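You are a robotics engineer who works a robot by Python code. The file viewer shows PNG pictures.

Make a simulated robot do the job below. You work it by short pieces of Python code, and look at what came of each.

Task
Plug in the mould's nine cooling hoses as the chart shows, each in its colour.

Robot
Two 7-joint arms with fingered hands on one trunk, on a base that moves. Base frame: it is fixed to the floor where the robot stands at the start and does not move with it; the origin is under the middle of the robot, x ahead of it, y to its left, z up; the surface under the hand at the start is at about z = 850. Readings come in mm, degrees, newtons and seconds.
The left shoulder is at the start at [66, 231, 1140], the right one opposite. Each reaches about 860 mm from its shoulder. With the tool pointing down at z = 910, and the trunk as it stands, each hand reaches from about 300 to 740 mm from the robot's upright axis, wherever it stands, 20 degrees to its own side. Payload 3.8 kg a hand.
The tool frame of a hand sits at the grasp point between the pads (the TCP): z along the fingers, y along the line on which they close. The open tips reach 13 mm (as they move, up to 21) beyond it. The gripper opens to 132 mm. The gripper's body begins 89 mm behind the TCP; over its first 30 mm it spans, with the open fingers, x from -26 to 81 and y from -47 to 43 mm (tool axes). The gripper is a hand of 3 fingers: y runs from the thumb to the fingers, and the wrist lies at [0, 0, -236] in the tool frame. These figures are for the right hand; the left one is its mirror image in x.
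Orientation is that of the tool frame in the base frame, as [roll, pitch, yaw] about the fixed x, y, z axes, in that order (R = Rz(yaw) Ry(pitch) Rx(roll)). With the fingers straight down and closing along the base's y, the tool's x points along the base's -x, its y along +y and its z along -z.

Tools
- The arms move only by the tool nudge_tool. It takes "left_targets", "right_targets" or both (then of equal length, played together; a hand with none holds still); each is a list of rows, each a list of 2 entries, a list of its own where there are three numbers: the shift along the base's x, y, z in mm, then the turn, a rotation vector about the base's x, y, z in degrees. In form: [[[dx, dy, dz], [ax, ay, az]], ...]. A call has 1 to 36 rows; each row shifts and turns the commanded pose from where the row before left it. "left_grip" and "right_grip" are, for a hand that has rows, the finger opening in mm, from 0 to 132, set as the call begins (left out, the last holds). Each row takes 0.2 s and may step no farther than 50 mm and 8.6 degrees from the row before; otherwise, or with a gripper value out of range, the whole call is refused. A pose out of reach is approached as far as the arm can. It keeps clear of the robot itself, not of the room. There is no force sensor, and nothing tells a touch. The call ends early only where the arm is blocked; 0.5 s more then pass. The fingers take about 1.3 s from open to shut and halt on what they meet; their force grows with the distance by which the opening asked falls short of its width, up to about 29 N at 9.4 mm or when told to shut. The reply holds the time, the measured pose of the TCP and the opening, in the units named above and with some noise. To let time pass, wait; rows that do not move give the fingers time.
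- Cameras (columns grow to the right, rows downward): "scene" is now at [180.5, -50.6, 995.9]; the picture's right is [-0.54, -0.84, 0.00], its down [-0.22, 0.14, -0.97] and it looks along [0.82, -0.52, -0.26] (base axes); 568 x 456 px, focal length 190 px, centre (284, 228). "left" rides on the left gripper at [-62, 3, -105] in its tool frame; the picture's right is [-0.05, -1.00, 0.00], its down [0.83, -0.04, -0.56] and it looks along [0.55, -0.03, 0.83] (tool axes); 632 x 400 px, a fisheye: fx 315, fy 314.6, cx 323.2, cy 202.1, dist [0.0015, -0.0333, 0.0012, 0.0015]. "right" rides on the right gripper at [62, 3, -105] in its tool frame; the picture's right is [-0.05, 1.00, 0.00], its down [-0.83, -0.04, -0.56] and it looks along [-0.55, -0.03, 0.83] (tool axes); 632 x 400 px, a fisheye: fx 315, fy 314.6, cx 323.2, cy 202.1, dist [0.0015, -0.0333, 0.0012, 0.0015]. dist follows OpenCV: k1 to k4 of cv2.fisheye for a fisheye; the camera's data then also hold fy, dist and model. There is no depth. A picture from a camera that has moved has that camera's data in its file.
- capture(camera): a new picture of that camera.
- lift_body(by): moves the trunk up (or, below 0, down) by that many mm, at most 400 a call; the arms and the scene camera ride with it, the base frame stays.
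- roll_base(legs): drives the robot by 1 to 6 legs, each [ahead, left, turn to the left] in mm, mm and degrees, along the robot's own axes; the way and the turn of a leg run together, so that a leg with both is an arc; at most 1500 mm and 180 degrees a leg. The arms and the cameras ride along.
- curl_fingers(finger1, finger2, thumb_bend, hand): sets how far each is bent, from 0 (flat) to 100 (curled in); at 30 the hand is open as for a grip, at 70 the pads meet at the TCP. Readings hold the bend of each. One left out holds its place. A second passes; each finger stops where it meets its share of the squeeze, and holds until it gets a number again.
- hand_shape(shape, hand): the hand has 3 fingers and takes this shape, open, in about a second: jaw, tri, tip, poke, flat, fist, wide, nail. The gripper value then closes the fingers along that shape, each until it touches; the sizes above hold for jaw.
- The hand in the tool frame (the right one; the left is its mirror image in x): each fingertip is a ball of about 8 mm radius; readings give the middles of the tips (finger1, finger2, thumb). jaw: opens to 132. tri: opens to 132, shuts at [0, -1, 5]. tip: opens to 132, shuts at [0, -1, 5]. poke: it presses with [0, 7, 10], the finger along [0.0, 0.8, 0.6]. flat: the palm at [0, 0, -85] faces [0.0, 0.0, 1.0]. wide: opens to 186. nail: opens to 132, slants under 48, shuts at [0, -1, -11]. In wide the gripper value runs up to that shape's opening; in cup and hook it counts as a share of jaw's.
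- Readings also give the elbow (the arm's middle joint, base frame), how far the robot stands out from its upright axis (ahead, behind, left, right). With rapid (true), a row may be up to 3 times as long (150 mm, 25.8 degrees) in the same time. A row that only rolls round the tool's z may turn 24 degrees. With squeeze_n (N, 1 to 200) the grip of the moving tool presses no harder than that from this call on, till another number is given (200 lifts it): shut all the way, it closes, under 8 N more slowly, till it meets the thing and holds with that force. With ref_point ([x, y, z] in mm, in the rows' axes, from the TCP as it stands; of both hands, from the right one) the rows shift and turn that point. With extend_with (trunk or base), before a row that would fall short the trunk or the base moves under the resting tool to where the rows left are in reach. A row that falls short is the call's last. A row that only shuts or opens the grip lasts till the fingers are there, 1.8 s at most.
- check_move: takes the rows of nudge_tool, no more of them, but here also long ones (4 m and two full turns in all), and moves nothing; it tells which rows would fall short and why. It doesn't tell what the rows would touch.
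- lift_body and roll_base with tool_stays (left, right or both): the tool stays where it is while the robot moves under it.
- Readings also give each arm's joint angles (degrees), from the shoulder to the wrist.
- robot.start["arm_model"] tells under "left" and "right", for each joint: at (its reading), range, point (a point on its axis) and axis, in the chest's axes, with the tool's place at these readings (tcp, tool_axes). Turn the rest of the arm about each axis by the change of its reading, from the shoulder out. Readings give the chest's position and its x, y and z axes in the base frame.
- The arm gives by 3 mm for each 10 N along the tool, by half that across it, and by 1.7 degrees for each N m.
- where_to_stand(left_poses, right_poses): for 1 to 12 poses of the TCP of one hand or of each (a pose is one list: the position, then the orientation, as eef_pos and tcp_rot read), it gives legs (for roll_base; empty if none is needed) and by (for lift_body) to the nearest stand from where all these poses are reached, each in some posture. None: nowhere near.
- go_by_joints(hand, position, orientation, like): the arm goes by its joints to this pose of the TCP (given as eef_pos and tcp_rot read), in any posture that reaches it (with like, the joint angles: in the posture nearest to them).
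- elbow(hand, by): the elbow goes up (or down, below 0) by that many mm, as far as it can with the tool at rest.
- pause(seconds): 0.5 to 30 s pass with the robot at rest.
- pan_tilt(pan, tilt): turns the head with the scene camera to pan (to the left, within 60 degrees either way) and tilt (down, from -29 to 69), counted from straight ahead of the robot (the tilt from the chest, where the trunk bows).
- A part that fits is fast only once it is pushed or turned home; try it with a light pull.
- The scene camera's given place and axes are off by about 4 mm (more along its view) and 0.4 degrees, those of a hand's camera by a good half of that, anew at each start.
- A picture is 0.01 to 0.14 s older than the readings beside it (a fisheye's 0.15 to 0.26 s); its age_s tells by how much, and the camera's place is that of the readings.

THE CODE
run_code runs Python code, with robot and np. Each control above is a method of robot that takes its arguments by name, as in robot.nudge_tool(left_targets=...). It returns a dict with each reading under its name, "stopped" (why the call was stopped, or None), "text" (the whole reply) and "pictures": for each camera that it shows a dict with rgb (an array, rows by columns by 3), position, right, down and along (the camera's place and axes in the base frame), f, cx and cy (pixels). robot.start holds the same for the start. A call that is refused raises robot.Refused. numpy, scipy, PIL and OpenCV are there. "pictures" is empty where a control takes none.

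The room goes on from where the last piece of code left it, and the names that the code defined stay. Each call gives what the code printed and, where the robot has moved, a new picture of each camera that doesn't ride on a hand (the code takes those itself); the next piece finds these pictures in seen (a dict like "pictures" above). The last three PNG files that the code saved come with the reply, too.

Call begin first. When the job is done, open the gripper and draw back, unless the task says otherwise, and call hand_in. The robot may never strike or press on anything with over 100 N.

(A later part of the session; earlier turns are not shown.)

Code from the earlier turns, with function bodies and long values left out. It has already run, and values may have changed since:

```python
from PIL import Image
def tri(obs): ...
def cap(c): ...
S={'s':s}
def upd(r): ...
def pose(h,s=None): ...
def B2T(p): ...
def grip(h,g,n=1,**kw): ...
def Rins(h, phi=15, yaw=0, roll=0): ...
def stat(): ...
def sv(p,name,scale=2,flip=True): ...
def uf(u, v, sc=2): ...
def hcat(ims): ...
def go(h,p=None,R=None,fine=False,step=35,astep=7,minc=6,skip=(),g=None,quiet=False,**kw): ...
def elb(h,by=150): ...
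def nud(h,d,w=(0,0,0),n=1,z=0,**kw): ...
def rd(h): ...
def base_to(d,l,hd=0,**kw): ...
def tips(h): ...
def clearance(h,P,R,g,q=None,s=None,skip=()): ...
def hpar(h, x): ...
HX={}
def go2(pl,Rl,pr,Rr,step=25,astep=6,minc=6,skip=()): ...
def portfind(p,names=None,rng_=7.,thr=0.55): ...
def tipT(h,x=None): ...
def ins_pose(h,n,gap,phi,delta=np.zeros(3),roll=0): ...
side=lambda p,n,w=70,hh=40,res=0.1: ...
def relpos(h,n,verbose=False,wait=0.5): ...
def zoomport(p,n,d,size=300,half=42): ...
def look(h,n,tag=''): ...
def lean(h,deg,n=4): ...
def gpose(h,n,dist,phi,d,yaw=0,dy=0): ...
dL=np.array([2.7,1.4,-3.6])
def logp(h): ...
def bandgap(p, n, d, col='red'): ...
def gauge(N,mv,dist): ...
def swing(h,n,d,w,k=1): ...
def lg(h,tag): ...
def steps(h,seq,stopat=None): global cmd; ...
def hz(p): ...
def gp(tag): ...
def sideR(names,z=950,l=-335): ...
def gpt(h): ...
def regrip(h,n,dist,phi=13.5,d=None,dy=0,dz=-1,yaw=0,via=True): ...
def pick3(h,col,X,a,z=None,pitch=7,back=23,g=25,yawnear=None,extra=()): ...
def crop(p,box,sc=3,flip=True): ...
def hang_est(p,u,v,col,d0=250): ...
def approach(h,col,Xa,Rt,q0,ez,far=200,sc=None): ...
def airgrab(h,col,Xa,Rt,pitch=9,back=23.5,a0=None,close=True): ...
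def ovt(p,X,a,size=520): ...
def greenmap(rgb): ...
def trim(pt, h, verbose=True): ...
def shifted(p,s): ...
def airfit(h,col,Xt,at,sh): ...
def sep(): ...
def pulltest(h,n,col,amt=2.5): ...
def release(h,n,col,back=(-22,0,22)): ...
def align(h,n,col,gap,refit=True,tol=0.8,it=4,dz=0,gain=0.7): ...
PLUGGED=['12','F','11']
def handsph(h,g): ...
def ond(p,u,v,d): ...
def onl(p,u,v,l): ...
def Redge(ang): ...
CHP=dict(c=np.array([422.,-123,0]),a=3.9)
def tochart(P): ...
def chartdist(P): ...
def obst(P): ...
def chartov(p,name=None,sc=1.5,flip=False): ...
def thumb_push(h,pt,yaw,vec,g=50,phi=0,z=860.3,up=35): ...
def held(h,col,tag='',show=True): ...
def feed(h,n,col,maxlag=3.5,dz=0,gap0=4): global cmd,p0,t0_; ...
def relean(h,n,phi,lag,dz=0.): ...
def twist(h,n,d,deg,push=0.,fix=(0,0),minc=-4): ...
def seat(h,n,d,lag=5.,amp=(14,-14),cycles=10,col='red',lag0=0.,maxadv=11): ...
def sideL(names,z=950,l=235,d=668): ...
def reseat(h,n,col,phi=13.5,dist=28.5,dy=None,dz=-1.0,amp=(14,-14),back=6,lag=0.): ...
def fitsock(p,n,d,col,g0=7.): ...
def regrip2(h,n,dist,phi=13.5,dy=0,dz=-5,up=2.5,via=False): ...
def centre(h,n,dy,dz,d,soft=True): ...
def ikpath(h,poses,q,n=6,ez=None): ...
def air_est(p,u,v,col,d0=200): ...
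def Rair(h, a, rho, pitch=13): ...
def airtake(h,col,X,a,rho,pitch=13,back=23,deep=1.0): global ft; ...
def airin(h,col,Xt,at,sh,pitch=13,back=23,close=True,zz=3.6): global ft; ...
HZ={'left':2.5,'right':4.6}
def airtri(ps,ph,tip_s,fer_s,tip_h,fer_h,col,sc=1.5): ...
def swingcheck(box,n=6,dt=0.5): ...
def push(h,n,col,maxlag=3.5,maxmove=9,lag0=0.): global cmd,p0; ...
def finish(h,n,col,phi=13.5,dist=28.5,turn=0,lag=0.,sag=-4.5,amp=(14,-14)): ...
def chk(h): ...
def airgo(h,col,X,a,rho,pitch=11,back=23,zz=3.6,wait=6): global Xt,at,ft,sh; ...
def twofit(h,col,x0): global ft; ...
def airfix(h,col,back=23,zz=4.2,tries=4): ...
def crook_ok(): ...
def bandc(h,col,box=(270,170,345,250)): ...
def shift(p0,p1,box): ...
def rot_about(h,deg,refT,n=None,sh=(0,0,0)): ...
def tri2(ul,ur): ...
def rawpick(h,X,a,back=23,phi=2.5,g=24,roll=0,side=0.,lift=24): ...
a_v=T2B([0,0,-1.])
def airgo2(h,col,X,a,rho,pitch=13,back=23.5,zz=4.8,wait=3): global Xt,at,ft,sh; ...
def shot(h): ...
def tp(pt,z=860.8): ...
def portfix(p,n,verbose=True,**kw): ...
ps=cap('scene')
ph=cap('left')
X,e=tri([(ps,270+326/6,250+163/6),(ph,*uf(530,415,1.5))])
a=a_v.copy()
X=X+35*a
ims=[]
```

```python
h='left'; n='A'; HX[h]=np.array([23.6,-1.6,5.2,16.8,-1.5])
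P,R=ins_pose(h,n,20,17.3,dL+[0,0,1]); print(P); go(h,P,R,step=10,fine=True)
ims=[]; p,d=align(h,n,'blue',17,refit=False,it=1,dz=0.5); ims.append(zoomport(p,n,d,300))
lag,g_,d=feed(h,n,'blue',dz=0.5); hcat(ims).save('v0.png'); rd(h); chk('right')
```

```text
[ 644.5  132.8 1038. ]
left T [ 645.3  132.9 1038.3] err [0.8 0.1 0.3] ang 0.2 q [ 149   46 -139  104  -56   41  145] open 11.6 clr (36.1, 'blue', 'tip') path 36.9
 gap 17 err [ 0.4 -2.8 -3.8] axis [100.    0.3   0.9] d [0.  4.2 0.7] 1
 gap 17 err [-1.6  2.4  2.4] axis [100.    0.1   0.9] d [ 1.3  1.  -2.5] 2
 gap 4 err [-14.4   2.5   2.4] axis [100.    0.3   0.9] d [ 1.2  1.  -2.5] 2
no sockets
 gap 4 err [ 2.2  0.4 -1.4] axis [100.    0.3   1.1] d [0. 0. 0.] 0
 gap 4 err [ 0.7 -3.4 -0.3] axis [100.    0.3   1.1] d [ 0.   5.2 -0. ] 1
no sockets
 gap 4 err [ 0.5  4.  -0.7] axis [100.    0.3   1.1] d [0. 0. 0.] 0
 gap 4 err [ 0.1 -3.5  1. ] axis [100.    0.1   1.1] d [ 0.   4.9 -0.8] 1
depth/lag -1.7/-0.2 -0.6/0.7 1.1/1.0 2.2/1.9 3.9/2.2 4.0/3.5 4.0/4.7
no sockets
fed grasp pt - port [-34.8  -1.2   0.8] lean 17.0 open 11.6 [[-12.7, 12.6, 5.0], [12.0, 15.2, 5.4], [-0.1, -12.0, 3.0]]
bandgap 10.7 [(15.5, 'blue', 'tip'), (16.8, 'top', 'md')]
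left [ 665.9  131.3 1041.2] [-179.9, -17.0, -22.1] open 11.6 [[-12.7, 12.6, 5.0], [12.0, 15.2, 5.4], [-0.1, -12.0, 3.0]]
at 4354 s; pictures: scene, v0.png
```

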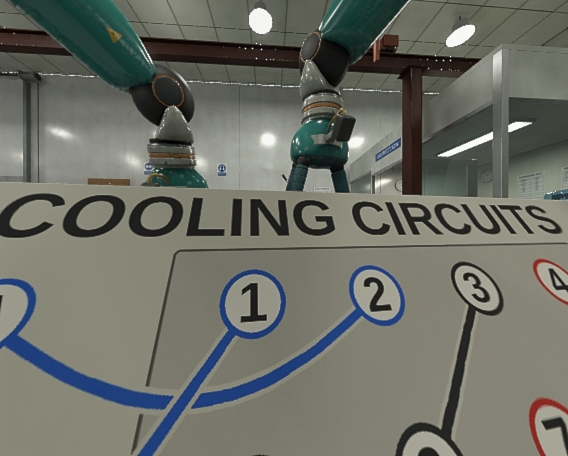

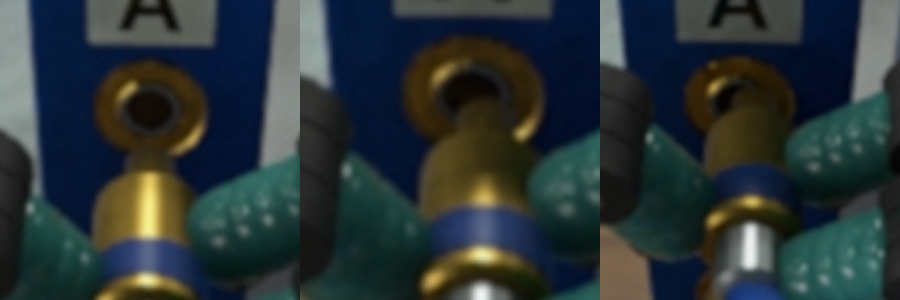

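```python
DFIX=np.array([2.5,3.5,-2.0])
nud(h,[-lag-1.0,0,0],n=2); nud(h,[0,3.3,-1.2],n=1,z=1)
ims=[]; look(h,n); lag,g_,d=push(h,n,'blue',maxmove=10); hcat(ims).save('v0.png'); rd(h); rd('right')
```

```text
grasp pt - port [-40.1  -0.3   0.9] lean 17.3 open 11.6 [[-12.7, 12.6, 5.0], [12.0, 15.2, 5.4], [-0.1, -12.0, 3.0]]
moved/lag 1.5/0.3 4.4/-0.8 5.3/0.1 5.3/1.9 7.9/1.1 7.9/2.9 8.1/3.9
fed grasp pt - port [-31.9   0.4   1.1] lean 17.1 open 11.5 [[-12.7, 12.6, 5.0], [12.0, 15.2, 5.4], [-0.1, -11.0, 3.1]]
bandgap 9.0 [(10.2, 'blue', 'tip'), (13.0, 'top', 'mj')]
left [ 671.2  136.4 1039.5] [-179.9, -17.1, -22.2] open 11.5 [[-12.7, 12.6, 5.0], [12.0, 15.2, 5.4], [-0.1, -11.0, 3.1]]
right [ 627.2  -78.8 1100.4] [179.7, 6.0, 169.5] open 13.0 [[12.2, 10.8, 4.9], [-12.3, 13.2, 4.9], [0.4, -13.2, 2.3]]
at 4360 s; pictures: scene, v0.png
```

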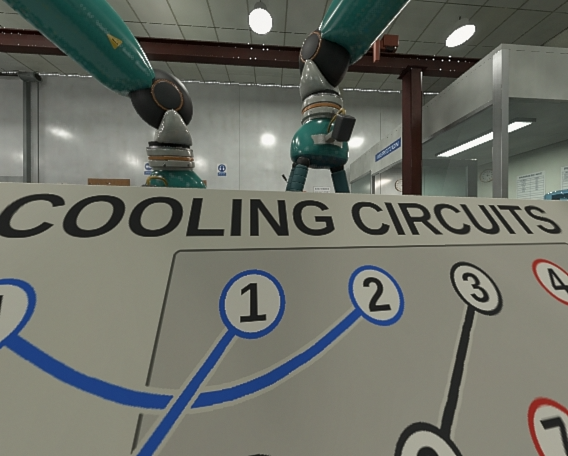

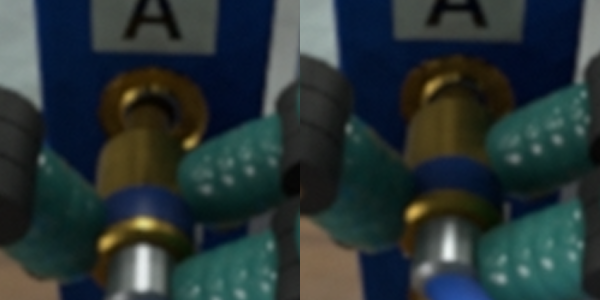

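```python
ims=[]; nud(h,[0,-1.6,-0.5],n=1)
adv=seat(h,n,None,col='blue',maxadv=11,lag0=lag,cycles=12)
g_,p,d=look(h,n); print('bandgap %.1f'%bandgap(p,n,d,'blue'),clearance(h,*pose(h),12,S['s'][h+'_joint angles'],S['s'],('table',))[:2]); held('right','blue'); hcat(ims).save('v0.png')
```

```text
pushed 1.2 3.2(-1.1,1.0) 4.3(0.4,-1.9) 4.3(-1.2,0.8) 5.7(0.5,0.7) 7.2(-1.9,1.9) 7.5(0.0,0.1) 8.4(-0.1,2.1) 8.4(1.0,0.9) 8.0(-0.8,2.0) end 9.6 lag 3.8
 grasp pt - port [-20.5  -1.    3.7] lean 17.7 open 12.0 [[-11.6, 13.9, 5.3], [12.0, 15.2, 5.4], [-0.1, -10.5, 2.3]]
bandgap -0.4 [(-1.1, 'blue', 'tip'), (2.1, 'top', 'mj')]
right in hand: back 22.4 y 1.5 z 5.3 pitch 1.4 yaw -3.8 f -14.6
  open 12.9 [[12.2, 10.8, 4.9], [-12.3, 13.2, 4.9], [0.4, -13.2, 2.3]]
at 4383 s; pictures: scene, v0.png
```

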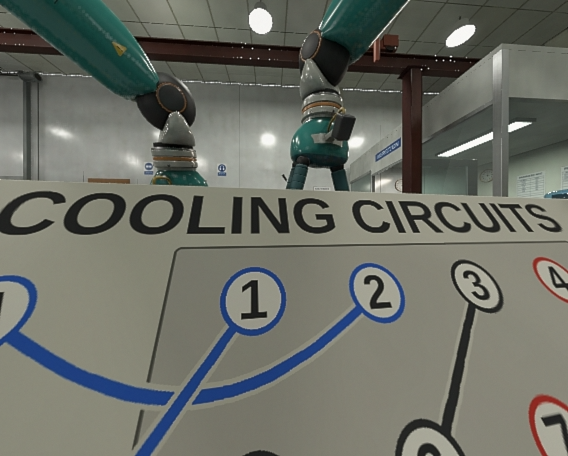

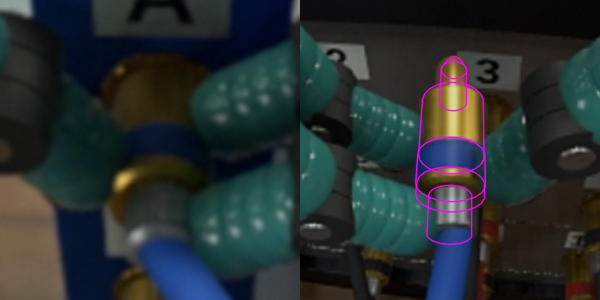

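```python
ims=[]; p=release(h,n,'blue'); DFIX=None; PLUGGED.append('A')
nud('left',[-12,8,45],n=3); go('left',np.array([620,240,1200.]),Rins('left',10,0),step=35)
h='right'; n='2'; held(h,'blue')
P,R=ins_pose(h,n,20,5.0); print(P); go(h,P+[-8,-6,28],R,step=14); elb(h,80); go(h,P,R,step=8,fine=True); xb=HX[h].copy(); held(h,'blue')
p,d=align(h,n,'blue',17,refit=False,it=1); ims.append(zoomport(p,n,d,300)); hcat(ims).save('v0.png'); print(xb)
```

```text
released: bandgap -1.0
left T [ 618.3  241.6 1199.1] err [-1.7  1.6 -0.9] ang 0.3 q [ 144   67 -120   90  -54   80  127] open 28.8 clr (126.9, 'blue', 'tip') path 39.2
right in hand: back 24.4 y 2.1 z 5.0 pitch 0.5 yaw -4.0 f -14.6
  open 12.9 [[12.2, 10.8, 4.9], [-12.3, 13.2, 4.9], [0.4, -13.2, 2.3]]
[ 642.4  -23.1 1037.9]
right T [ 632.8  -29.7 1070.5] err [-1.6 -0.6  4.6] ang 0.3 q [ 142   31 -131   82  -33   59  132] open 12.9 clr (41.3, 'top', 'dj') path 39.5
right elbow [ 388.5 -179.8 1432.2] q [ 148   25 -142   82  -19   55  123] None
right T [ 643.7  -22.5 1039.4] err [1.2 0.7 1.5] ang 0.2 q [ 140   28 -133   81  -33   56  132] open 12.7 clr (23.6, 'plug1', 'dj') path 23.9
right in hand: back 23.2 y 2.6 z 5.3 pitch -1.1 yaw -3.5 f -15.7
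  open 12.7 [[12.2, 10.8, 4.9], [-12.3, 13.2, 4.9], [0.4, -13.2, 2.3]]
 gap 17 err [-3.   1.4  1.3] axis [99.4  0.8 10.7] d [0.  0.  1.2] 1
 gap 17 err [0.3 0.6 1.4] axis [99.4  0.8 10.7] d [-0.  -0.8 -0.2] 1
[24.4  2.1  5.   0.5 -4. ]
at 4402 s; pictures: scene, v0.png
```

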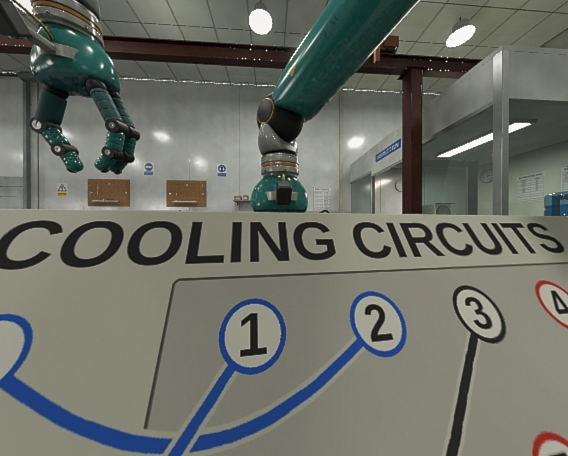

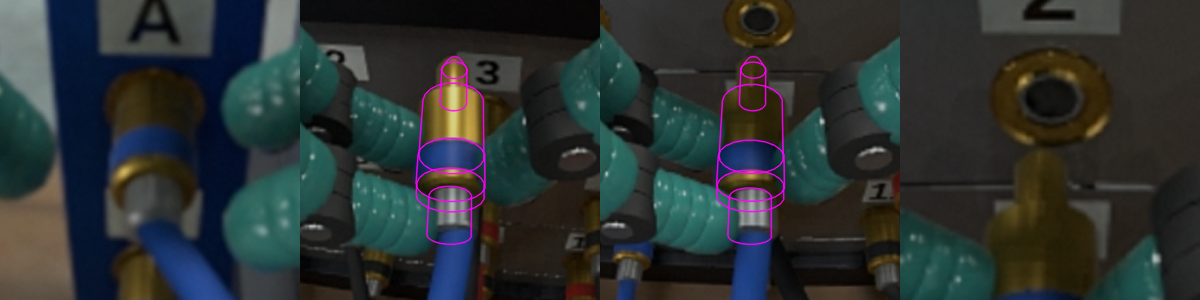

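```python
HX[h]=np.array([23.6,2.5,5.2,-0.5,-3.6]); DFIX=np.array([0,-0.6,0.2])
t_,a_=tipT(h); rot_about(h,-1.2,t_,n=2); ims=[]
lag,g_,d=feed(h,n,'blue',dz=0.2,gap0=3); hcat(ims).save('v0.png'); rd(h)
```

```text
path (21.7, 'plug3', 'dj', np.float64(0.33))
 gap 3 err [-13.3   0.9  -0.5] axis [99.7  0.5  8. ] d [ 0.  -0.6  0.2] 1
 gap 3 err [-0.9  0.6 -3.1] axis [99.7  0.5  8. ] d [ 0.  -0.6  0.2] 1
 gap 3 err [ 1.4 -0.   0.5] axis [99.7  0.5  8. ] d [ 0.  -0.6  0.2] 1
depth/lag -0.1/0.5 1.0/1.4 1.9/2.4 2.1/3.5
fed grasp pt - port [-36.1  -4.    0.5] lean 4.0 open 12.2 [[12.2, 10.8, 4.9], [-12.3, 13.2, 4.9], [0.4, -13.2, 2.3]]
bandgap 13.6 [(9.6, 'top', 'px'), (16.4, 'plug3', 'dj')]
right [ 665.5  -25.2 1041.3] [-179.9, 4.0, 163.3] open 12.2 [[12.2, 10.8, 4.9], [-12.3, 13.2, 4.9], [0.4, -13.2, 2.3]]
at 4410 s; pictures: scene, v0.png
```

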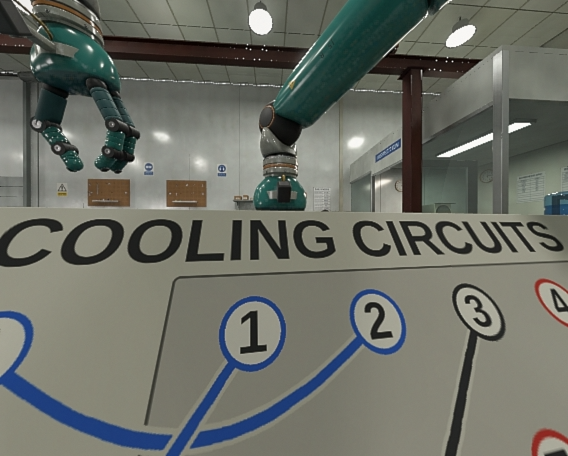

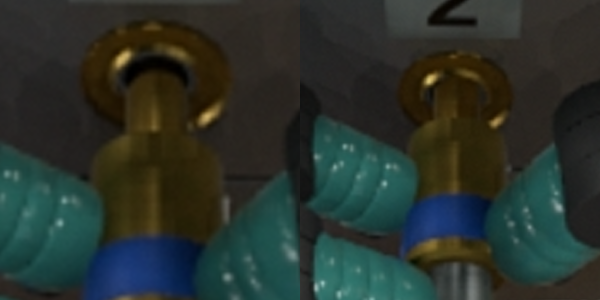

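```python
nud(h,[-lag-0.5,0,0],n=1); nud(h,[0,0.4,-2.3],n=1)
ims=[]; g0=gpt(h); cmd=0; out=[]
for i in range(9):
    m=(gpt(h)-g0)[0]
    if cmd-m>3.6 or gpt(h)[0]>702-29.5: break
    nud(h,[1.7,0,0],z=1); cmd+=1.7; m=(gpt(h)-g0)[0]; out.append('%.1f/%.1f'%(m,cmd-m))
lag=cmd-(gpt(h)-g0)[0]; print(out); g_,p,d=look(h,n); print('bandgap %.1f'%bandgap(p,n,d,'blue'),clearance(h,*pose(h),12,S['s'][h+'_joint angles'],S['s'],('table',))[:2]); hcat(ims).save('v0.png')
```

```text
['1.3/0.4', '2.7/0.7', '4.8/0.3', '5.0/1.8', '6.1/2.4', '6.9/3.3', '8.8/3.1']
 grasp pt - port [-29.3  -0.8  -0.6] lean 3.8 open 12.4 [[12.2, 10.8, 4.9], [-12.3, 13.2, 4.9], [0.4, -13.2, 2.3]]
bandgap 6.1 [(2.5, 'top', 'px'), (10.3, 'mould', 'dj')]
at 4415 s; pictures: scene, v0.png
```

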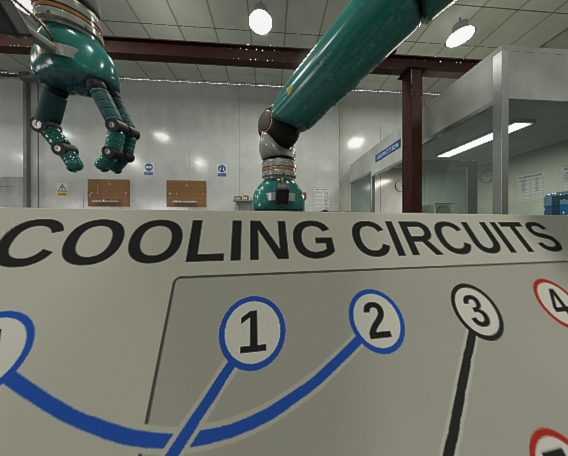

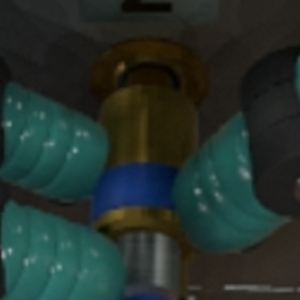

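```python
ims=[]; nud(h,[-lag+0.6,0,0]); grip(h,26,n=3); nud(h,[-10,0,8],n=3); elb(h,60)
g_,p,d=look(h,n,'open'); print('bandgap %.1f'%bandgap(p,n,d,'blue'))
p,d=regrip2(h,n,29.8,phi=15.5,dy=0,dz=-4.2,up=0,via=False); hcat(ims).save('v0.png')
```

```text
right elbow [ 412.9 -173.4 1401.2] q [ 141   23 -141   73  -21   58  122] None
open grasp pt - port [-37.3  -0.6   6. ] lean 4.0 open 27.8 [[11.6, 22.2, 5.1], [-12.8, 21.5, 5.5], [-0.5, -22.5, 3.6]]
bandgap 7.1
soft grasp pt - port [-29.5   0.7  -4.1] lean 15.7 open 13.0 [[12.1, 14.4, 5.1], [-12.0, 14.4, 5.4], [0.0, -14.7, 4.7]]
gripped grasp pt - port [-29.4   0.4  -4.2] lean 15.7 open 12.3 [[12.1, 13.3, 4.9], [-11.8, 14.4, 5.2], [-0.5, -12.9, 2.2]]
at 4431 s; pictures: scene, v0.png
```

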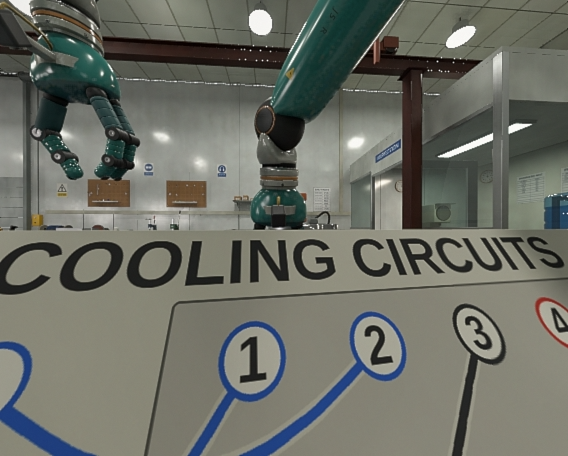

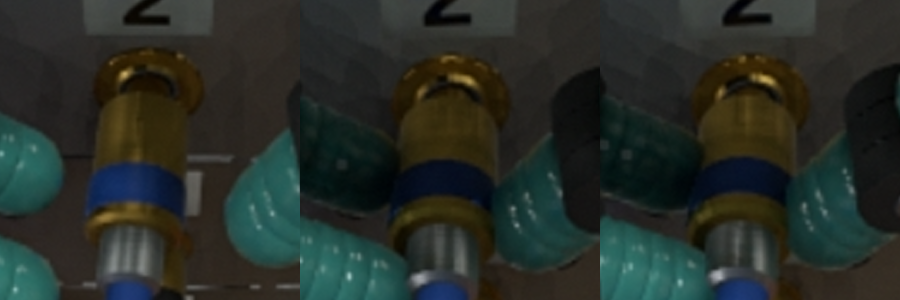

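```python
ims=[]; nud(h,[0.5,-1.5,2.4],n=2,z=1); look(h,n,'level')
adv=seat(h,n,None,col='blue',maxadv=9.5,lag0=0.5,cycles=12)
g_,p,d=look(h,n); print('bandgap %.1f'%bandgap(p,n,d,'blue'),clearance(h,*pose(h),12,S['s'][h+'_joint angles'],S['s'],('table',))[:2]); hcat(ims).save('v0.png')
```

```text
level grasp pt - port [-28.8  -0.9  -1.9] lean 15.5 open 12.5 [[12.1, 13.3, 4.9], [-11.8, 14.4, 5.2], [-0.5, -12.9, 2.2]]
pushed 0.1 1.5(-0.1,0.1) 2.4(-0.0,0.3) 3.5(-0.6,0.1) 4.4(-0.2,0.6) 7.3(0.1,-1.1) 8.3(-1.3,-0.2) 7.8(-0.8,-0.6) 8.0(-1.7,0.2) end 7.9 lag 5.4
 grasp pt - port [-21.3  -1.1  -2.3] lean 15.7 open 13.1 [[11.8, 10.9, 4.5], [-11.5, 15.3, 4.7], [-0.9, -11.7, 3.1]]
bandgap -0.6 [(1.7, 'mould', 'tip'), (2.7, 'top', 'mj')]
at 4452 s; pictures: scene, v0.png
```

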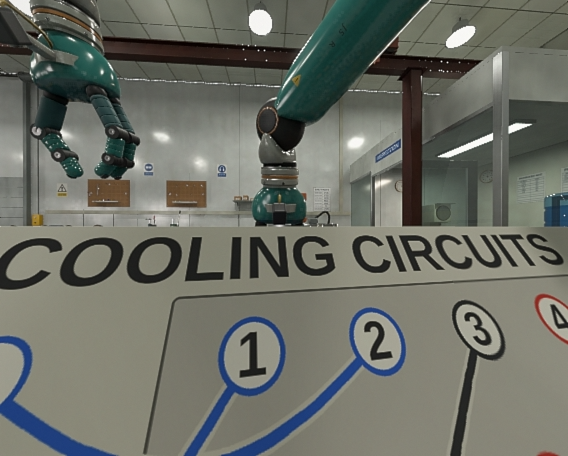

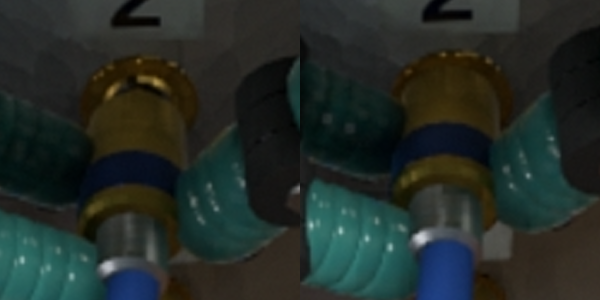

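```python
def confirm(h,n,col,dy,dz,phi=16,dist=24.5):
    p,d=regrip2(h,n,dist,phi=phi,dy=dy,dz=dz,up=0); b0=bandgap(p,n,d,col); print('bandgap %.1f'%b0)
    if S['s'][h+'_opening']<9: raise RuntimeError('missed')
    adv=seat(h,n,None,lag=5.5,col=col,maxadv=3.2,lag0=0.0,cycles=5,amp=(12,-12))
    g_,p,d=look(h,n); print('bandgap %.1f'%bandgap(p,n,d,col)); pulltest(h,n,col); return release(h,n,col)
ims=[]; grip(h,26,n=4); nud(h,[-4,0,0],n=2)
p=confirm(h,n,'blue',-0.8,-1.9); PLUGGED.append('2'); hcat(ims).save('v0.png')
```

```text
soft grasp pt - port [-24.3  -0.2  -2.8] lean 16.0 open 10.2 [[12.6, 12.2, 5.0], [-11.7, 13.4, 6.3], [0.1, -14.4, 4.6]]
gripped grasp pt - port [-23.4   0.3  -2.5] lean 16.0 open 9.1 [[11.9, 9.6, 4.8], [-12.1, 13.0, 6.2], [0.4, -13.8, 3.7]]
bandgap -1.8
pushed 0.5 -2.2(0.1,-0.0) -1.4(-0.6,0.4) -1.1(-0.2,-0.3) -0.7(-0.4,0.6) -1.2(0.7,0.1) end 0.4 lag 5.6
 grasp pt - port [-23.3   0.   -1. ] lean 16.2 open 8.7 [[11.9, 9.6, 4.8], [-11.7, 13.2, 5.2], [0.4, -13.8, 3.7]]
bandgap -3.6
pull: moved 0.2 of 2.5 bandgap -4.2
released: bandgap -2.2
at 4481 s; pictures: scene, v0.png
```

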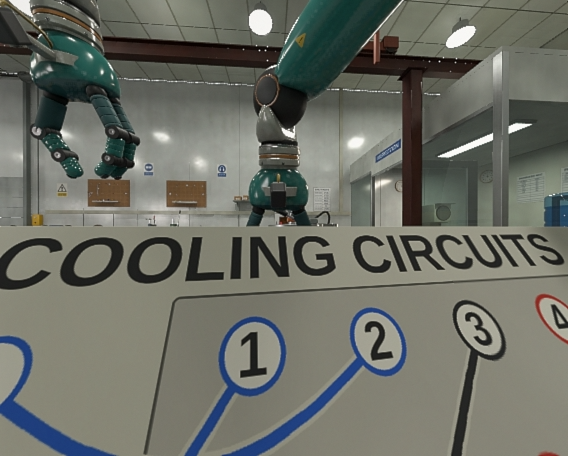

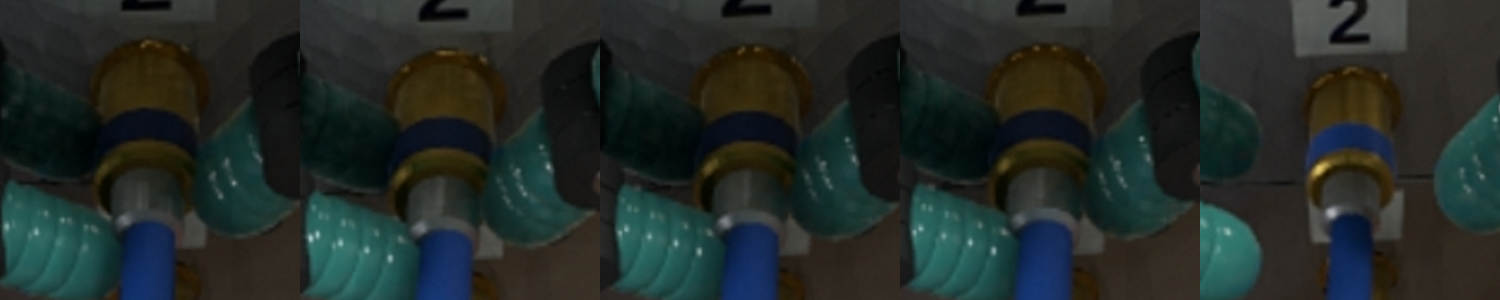

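```python
nud(h,[-12,0,45],n=3); go(h,np.array([590,-200,1250.]),Rins(h,10,0),step=35,g=30)
h='left'; n='A'; DFIX=np.array([2.5,3.5,-2.0]); PLUGGED.remove('A')
P,R=gpose(h,n,24.5,16,DFIX); go(h,P+[-28,0,58],R,step=25,g=26); elb(h,80); go(h,P+[-8,0,10],R,step=12,minc=2)
ims=[]; p=confirm(h,n,'blue',-1.5,0.5); PLUGGED.append('A'); hcat(ims).save('v0.png')
```

```text
right T [ 593.8 -200.7 1251.5] err [ 3.8 -0.7  1.5] ang 0.5 q [ 151   64 -120   89  -49   85  132] open 31.0 clr (152.8, 'top', 'tip') path 38.6
left T [ 649.7  133.9 1096.4] err [-1.  -2.1 -0. ] ang 0.2 q [ 136   52 -121   96  -62   58  145] open 26.8 clr (25.6, 'top', 'dj') path 24.8
left elbow [ 353.2  260.2 1462.4] q [ 148   39 -145   94  -36   44  128] None
left T [ 672.   134.7 1047.5] err [ 1.2 -1.3 -0.9] ang 0.1 q [ 141   39 -141   92  -44   42  133] open 26.8 clr (7.5, 'top', 'md') path 8.6
soft grasp pt - port [-25.1  -2.    0.7] lean 16.0 open 13.2 [[-12.3, 13.3, 4.7], [12.6, 15.4, 4.9], [-0.2, -14.2, 3.6]]
gripped grasp pt - port [-25.   -1.8   0.7] lean 16.2 open 12.6 [[-12.0, 11.8, 4.2], [12.0, 14.8, 4.9], [-0.3, -13.2, 3.1]]
bandgap -0.7
pushed 0.8 0.5(-0.1,0.2) 1.8(1.0,-0.1) 1.6(-0.2,0.9) 1.4(0.2,0.1) 1.8(-0.1,-1.0) end 1.2 lag 6.1
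 grasp pt - port [-24.2  -1.8   0.7] lean 16.4 open 13.5 [[-12.0, 11.8, 4.2], [12.2, 15.0, 4.2], [0.2, -12.1, 3.1]]
bandgap -1.1
pull: moved 0.1 of 2.5 bandgap -2.1
released: bandgap -0.3
at 4517 s; pictures: scene, v0.png
```

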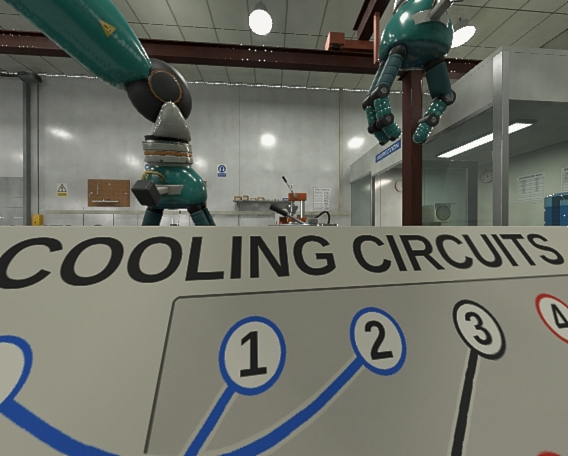

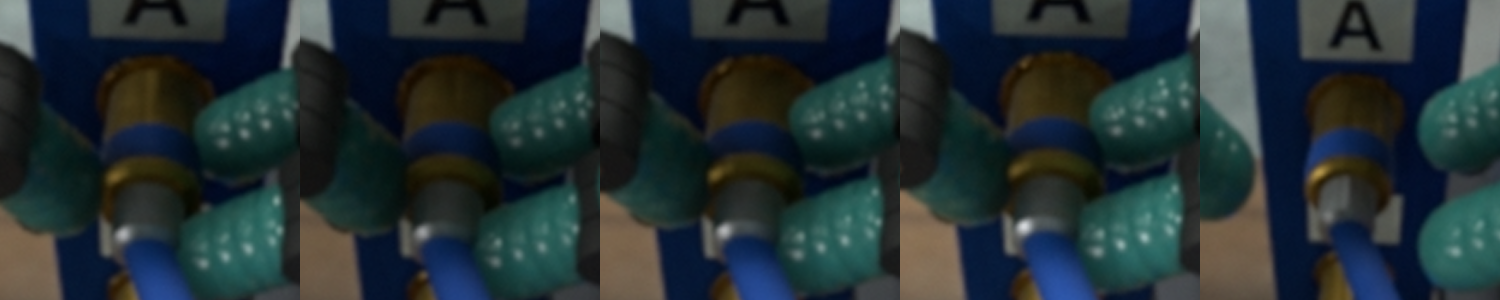

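```python
DFIX=None
nud(h,[-12,10,45],n=3); go(h,np.array([640,230,1120.]),Rins(h,12,-45),step=25,g=50)
go(h,np.array([675,235,1030.]),Rins(h,22,-87),step=20,minc=3); upd(robot.pause(seconds=0.7)); pA=cap(h)
go(h,np.array([675,235,940.]),Rins(h,22,-87),step=20,minc=3); upd(robot.pause(seconds=0.7)); pB=cap(h)
def grid(p,rows,w=64,hh=26,res=0.14): 
    rs=[np.array(hcat([side(p,n_,w,hh,res) for n_ in r])) for r in rows]; W=max(r.shape[1] for r in rs)
    return Image.fromarray(np.vstack([np.pad(r,((0,0),(0,W-r.shape[1]),(0,0))) for r in rs]))
grid(pA,[['A','1','2'],['B','5','6'],['C','9','10']]).save('v0.png'); grid(pB,[['A','1','2'],['B','5','6'],['C','9','10']]).save('v1.png'); sv(pB,'l.png',2)
```

```text
left T [ 637.5  231.7 1120.3] err [-2.5  1.7  0.3] ang 0.2 q [ 133   69 -118   92  -53   68   79] open 49.9 clr (83.1, 'blue', 'tip') path 36.9
left T [ 676.3  235.2 1030.6] err [1.3 0.2 0.6] ang 0.6 q [ 109   65 -105   76  -45   68   22] open 49.9 clr (70.3, 'blue', 'tip') path 70.2
left T [675.6 233.2 939.5] err [ 0.6 -1.8 -0.5] ang 0.2 q [  99   61 -106   74  -46   59   19] open 49.9 clr (68.4, 'blue', 'tip') path 70.2
at 4525 s; pictures: scene, v0.png, v1.png, l.png
```

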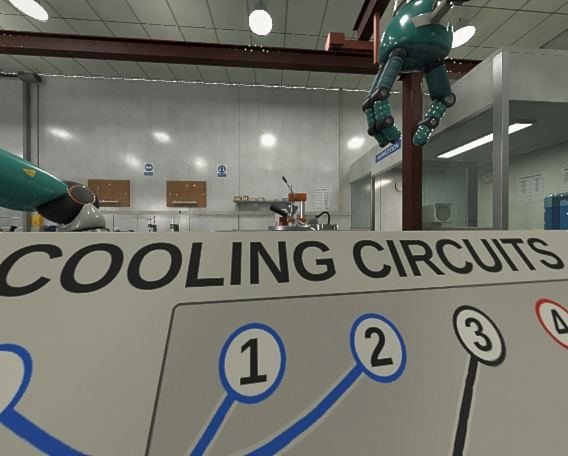

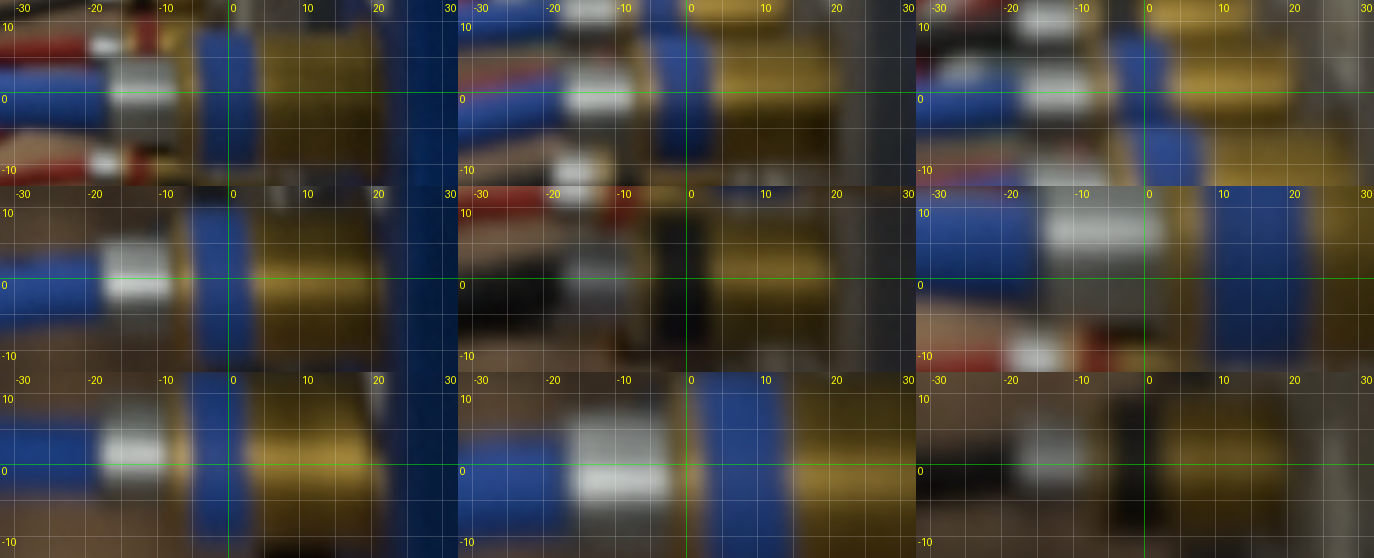

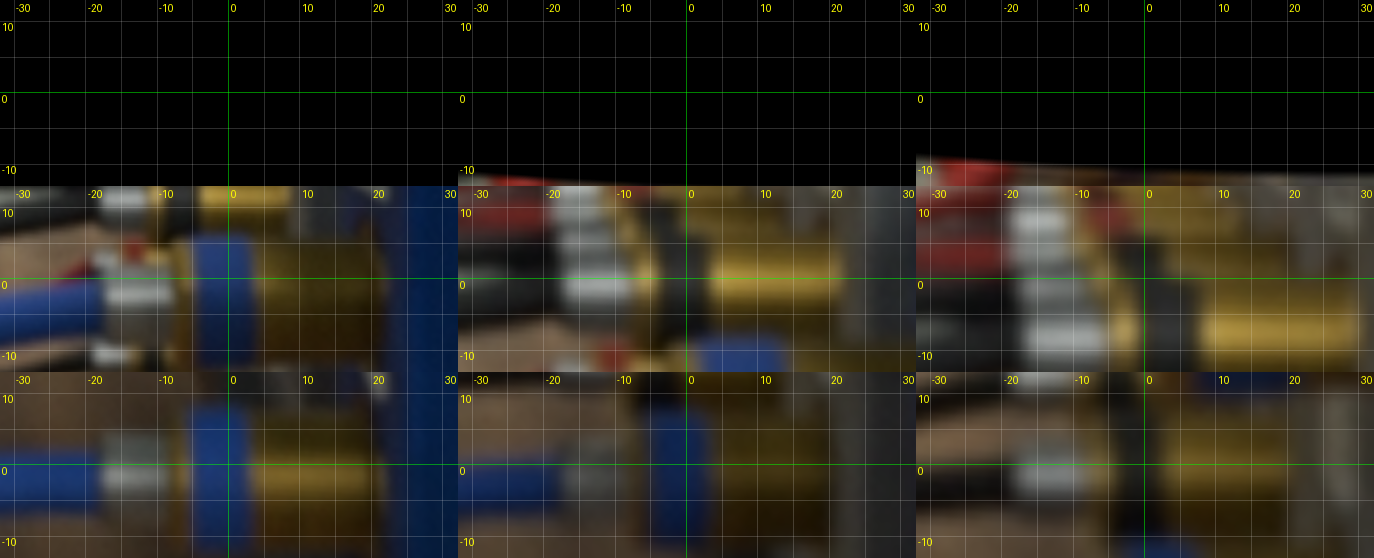

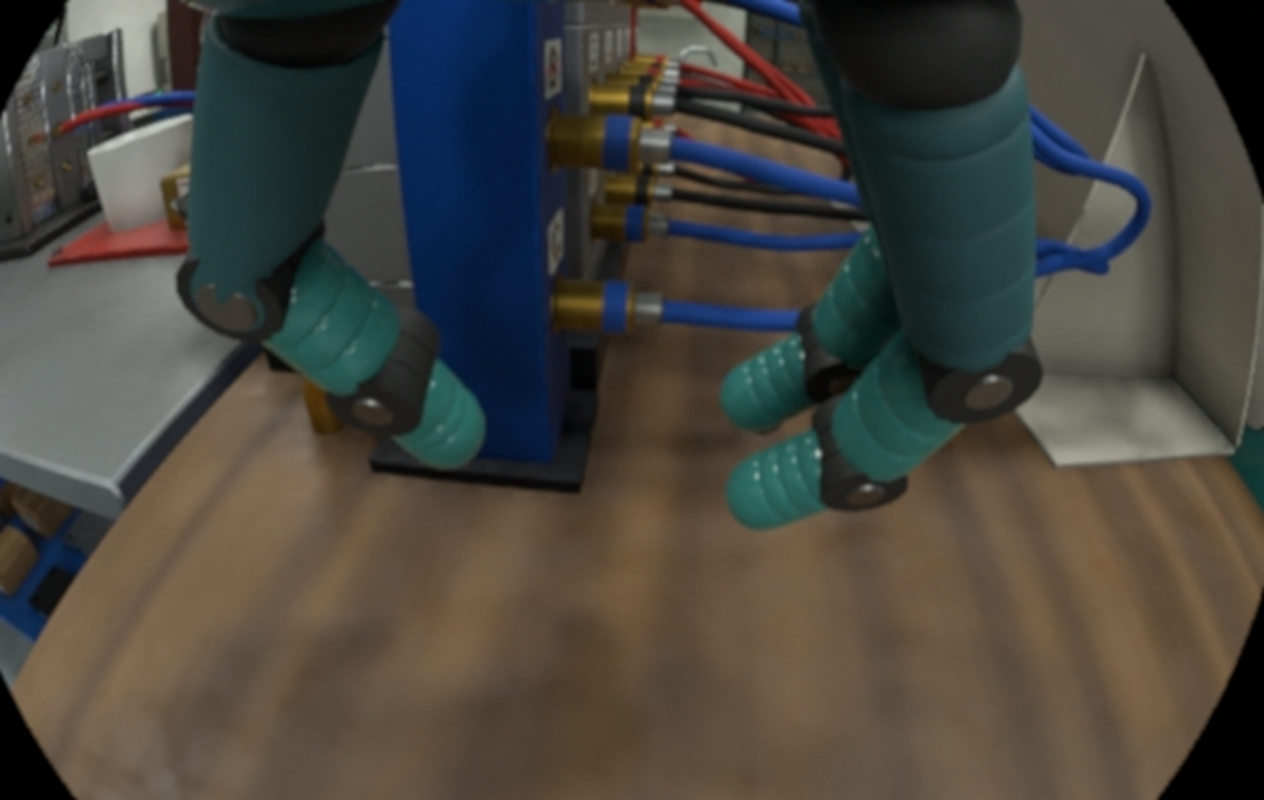

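```python
import inspect
print(stat())
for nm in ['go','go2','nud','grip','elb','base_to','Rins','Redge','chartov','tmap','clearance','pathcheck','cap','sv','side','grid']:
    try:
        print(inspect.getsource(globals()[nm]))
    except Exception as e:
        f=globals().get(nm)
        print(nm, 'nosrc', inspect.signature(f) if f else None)
print(CHP)
```

```text
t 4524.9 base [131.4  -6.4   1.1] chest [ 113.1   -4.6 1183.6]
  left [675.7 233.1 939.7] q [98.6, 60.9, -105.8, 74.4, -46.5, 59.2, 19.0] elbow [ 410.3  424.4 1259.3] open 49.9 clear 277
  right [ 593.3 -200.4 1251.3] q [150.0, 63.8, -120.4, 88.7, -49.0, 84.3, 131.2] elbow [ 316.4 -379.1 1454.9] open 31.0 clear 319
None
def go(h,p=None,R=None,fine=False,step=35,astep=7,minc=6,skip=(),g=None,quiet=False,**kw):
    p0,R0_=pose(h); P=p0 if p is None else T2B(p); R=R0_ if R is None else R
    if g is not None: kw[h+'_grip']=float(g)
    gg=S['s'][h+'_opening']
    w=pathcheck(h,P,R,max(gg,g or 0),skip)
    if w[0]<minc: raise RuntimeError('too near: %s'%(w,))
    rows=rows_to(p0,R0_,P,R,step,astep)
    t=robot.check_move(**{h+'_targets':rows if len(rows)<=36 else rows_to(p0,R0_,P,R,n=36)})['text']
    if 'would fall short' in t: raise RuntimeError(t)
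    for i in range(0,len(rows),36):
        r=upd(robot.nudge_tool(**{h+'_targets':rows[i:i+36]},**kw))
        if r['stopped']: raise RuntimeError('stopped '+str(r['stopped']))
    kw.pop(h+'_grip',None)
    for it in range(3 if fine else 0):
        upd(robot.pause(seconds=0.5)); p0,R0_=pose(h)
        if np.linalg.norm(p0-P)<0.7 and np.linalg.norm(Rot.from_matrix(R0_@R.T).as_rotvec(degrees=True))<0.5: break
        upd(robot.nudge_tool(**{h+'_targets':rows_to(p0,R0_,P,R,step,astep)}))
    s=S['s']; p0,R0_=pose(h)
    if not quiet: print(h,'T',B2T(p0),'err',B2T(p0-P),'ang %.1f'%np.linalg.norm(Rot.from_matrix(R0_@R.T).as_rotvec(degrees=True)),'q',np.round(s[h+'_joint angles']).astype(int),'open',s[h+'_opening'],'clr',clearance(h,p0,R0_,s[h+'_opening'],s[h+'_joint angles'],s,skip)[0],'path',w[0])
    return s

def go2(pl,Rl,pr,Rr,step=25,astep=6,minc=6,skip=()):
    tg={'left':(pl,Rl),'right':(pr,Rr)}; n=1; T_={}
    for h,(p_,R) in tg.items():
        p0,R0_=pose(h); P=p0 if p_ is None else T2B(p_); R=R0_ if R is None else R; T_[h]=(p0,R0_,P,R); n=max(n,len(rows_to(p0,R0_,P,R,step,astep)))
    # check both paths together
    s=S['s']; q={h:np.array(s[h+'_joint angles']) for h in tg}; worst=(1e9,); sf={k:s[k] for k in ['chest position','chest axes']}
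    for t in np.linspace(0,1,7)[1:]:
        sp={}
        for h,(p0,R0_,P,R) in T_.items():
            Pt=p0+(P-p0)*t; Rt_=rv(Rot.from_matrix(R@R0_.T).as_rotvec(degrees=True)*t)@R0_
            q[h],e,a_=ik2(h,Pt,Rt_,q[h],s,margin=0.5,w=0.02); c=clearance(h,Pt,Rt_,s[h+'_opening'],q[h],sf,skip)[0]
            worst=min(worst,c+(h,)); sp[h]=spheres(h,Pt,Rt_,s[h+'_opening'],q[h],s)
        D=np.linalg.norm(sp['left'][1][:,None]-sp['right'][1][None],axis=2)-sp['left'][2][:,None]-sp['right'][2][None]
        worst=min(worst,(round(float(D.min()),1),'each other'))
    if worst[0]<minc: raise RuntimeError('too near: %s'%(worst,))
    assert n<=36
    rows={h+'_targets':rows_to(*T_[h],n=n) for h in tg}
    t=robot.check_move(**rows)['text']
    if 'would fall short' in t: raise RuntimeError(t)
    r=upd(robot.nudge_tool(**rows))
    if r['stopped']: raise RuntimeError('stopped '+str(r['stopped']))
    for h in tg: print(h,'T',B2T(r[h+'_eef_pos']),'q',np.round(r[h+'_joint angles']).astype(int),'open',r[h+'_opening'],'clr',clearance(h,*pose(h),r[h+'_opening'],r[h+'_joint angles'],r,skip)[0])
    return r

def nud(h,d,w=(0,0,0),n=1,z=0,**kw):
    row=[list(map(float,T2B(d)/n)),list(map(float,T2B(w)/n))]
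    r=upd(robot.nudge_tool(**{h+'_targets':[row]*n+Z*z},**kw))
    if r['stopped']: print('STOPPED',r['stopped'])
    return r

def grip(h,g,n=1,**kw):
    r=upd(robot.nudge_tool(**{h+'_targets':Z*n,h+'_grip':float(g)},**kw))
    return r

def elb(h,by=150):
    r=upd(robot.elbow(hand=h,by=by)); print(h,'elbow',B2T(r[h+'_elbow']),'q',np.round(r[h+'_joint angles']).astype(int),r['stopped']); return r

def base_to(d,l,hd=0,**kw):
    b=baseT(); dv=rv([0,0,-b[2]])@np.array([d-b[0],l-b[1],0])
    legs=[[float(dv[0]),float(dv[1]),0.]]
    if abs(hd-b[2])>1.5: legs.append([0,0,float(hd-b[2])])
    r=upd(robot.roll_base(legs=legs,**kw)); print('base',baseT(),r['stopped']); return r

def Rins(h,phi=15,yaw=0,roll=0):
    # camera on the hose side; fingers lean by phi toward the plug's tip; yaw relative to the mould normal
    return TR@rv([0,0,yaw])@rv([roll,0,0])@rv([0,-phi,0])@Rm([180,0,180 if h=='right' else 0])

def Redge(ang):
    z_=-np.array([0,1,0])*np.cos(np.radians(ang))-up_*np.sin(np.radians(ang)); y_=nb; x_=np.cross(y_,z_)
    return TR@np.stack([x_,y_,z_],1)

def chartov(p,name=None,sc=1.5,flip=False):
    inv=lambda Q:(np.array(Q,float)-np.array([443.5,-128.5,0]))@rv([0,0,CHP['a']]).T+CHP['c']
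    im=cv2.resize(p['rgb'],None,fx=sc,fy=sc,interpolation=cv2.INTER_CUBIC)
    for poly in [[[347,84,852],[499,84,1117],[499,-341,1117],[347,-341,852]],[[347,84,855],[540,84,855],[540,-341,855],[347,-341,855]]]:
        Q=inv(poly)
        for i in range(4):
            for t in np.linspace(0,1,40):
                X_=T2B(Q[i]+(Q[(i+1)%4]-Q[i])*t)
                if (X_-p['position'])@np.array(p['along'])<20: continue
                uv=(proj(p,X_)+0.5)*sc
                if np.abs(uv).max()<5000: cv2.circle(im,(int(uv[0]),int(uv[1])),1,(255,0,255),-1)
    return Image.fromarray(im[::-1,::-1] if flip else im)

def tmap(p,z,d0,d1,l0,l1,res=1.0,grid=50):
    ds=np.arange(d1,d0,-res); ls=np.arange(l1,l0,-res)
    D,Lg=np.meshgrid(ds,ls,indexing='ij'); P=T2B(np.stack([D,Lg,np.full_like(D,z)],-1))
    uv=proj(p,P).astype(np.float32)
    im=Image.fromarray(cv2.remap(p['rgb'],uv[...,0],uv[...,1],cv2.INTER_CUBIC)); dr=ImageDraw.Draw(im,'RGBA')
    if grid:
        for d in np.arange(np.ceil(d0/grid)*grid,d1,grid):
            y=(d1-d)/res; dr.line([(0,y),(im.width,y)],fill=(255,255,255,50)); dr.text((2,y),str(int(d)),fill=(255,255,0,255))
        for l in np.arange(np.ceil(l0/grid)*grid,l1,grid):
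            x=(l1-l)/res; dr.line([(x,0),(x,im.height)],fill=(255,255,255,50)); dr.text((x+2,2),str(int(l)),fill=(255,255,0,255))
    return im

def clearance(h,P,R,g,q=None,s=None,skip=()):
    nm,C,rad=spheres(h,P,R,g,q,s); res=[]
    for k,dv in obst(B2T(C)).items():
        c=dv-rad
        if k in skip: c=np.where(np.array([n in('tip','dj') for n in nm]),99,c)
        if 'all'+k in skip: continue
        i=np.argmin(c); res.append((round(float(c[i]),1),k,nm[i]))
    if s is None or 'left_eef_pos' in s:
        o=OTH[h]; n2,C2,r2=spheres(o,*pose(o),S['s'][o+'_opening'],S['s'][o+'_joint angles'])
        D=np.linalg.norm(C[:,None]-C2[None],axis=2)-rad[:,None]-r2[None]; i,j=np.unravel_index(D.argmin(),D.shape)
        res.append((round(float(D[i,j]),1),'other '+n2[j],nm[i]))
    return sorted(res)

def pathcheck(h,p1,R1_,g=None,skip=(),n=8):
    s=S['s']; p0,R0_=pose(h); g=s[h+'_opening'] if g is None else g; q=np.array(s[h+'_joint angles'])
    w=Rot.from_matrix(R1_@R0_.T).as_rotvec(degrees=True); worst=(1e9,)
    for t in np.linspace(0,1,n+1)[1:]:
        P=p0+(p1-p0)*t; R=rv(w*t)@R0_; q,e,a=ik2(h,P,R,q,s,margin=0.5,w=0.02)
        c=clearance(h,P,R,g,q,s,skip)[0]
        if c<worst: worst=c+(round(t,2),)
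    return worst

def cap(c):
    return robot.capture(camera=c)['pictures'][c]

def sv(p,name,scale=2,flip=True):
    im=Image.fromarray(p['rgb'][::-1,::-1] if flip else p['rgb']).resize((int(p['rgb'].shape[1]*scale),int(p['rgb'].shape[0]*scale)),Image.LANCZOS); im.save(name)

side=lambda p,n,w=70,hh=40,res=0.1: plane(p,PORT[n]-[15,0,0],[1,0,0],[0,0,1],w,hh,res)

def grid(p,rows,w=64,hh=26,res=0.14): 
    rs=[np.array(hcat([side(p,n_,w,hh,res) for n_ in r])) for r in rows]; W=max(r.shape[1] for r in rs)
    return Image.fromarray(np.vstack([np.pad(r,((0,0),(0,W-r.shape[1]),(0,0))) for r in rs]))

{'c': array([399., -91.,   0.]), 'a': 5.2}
at 4525 s; pictures: none, as the robot has not moved
```

```python
go('left',[660,233,1120],Rins('left',22,-87))
pl=cap('left');pr=cap('right');ps=cap('scene')
sv(pl,'a.png',2,False);sv(pr,'b.png',2,True);chartov(ps,sc=2).save('c.png')
```

```text
left T [ 660.2  234.7 1120.8] err [0.2 1.7 0.8] ang 0.2 q [ 116   67 -102   74  -44   78   26] open 49.9 clr (72.3, 'blue', 'tip') path 68.3
at 4527 s; pictures: scene, a.png, b.png, c.png
```

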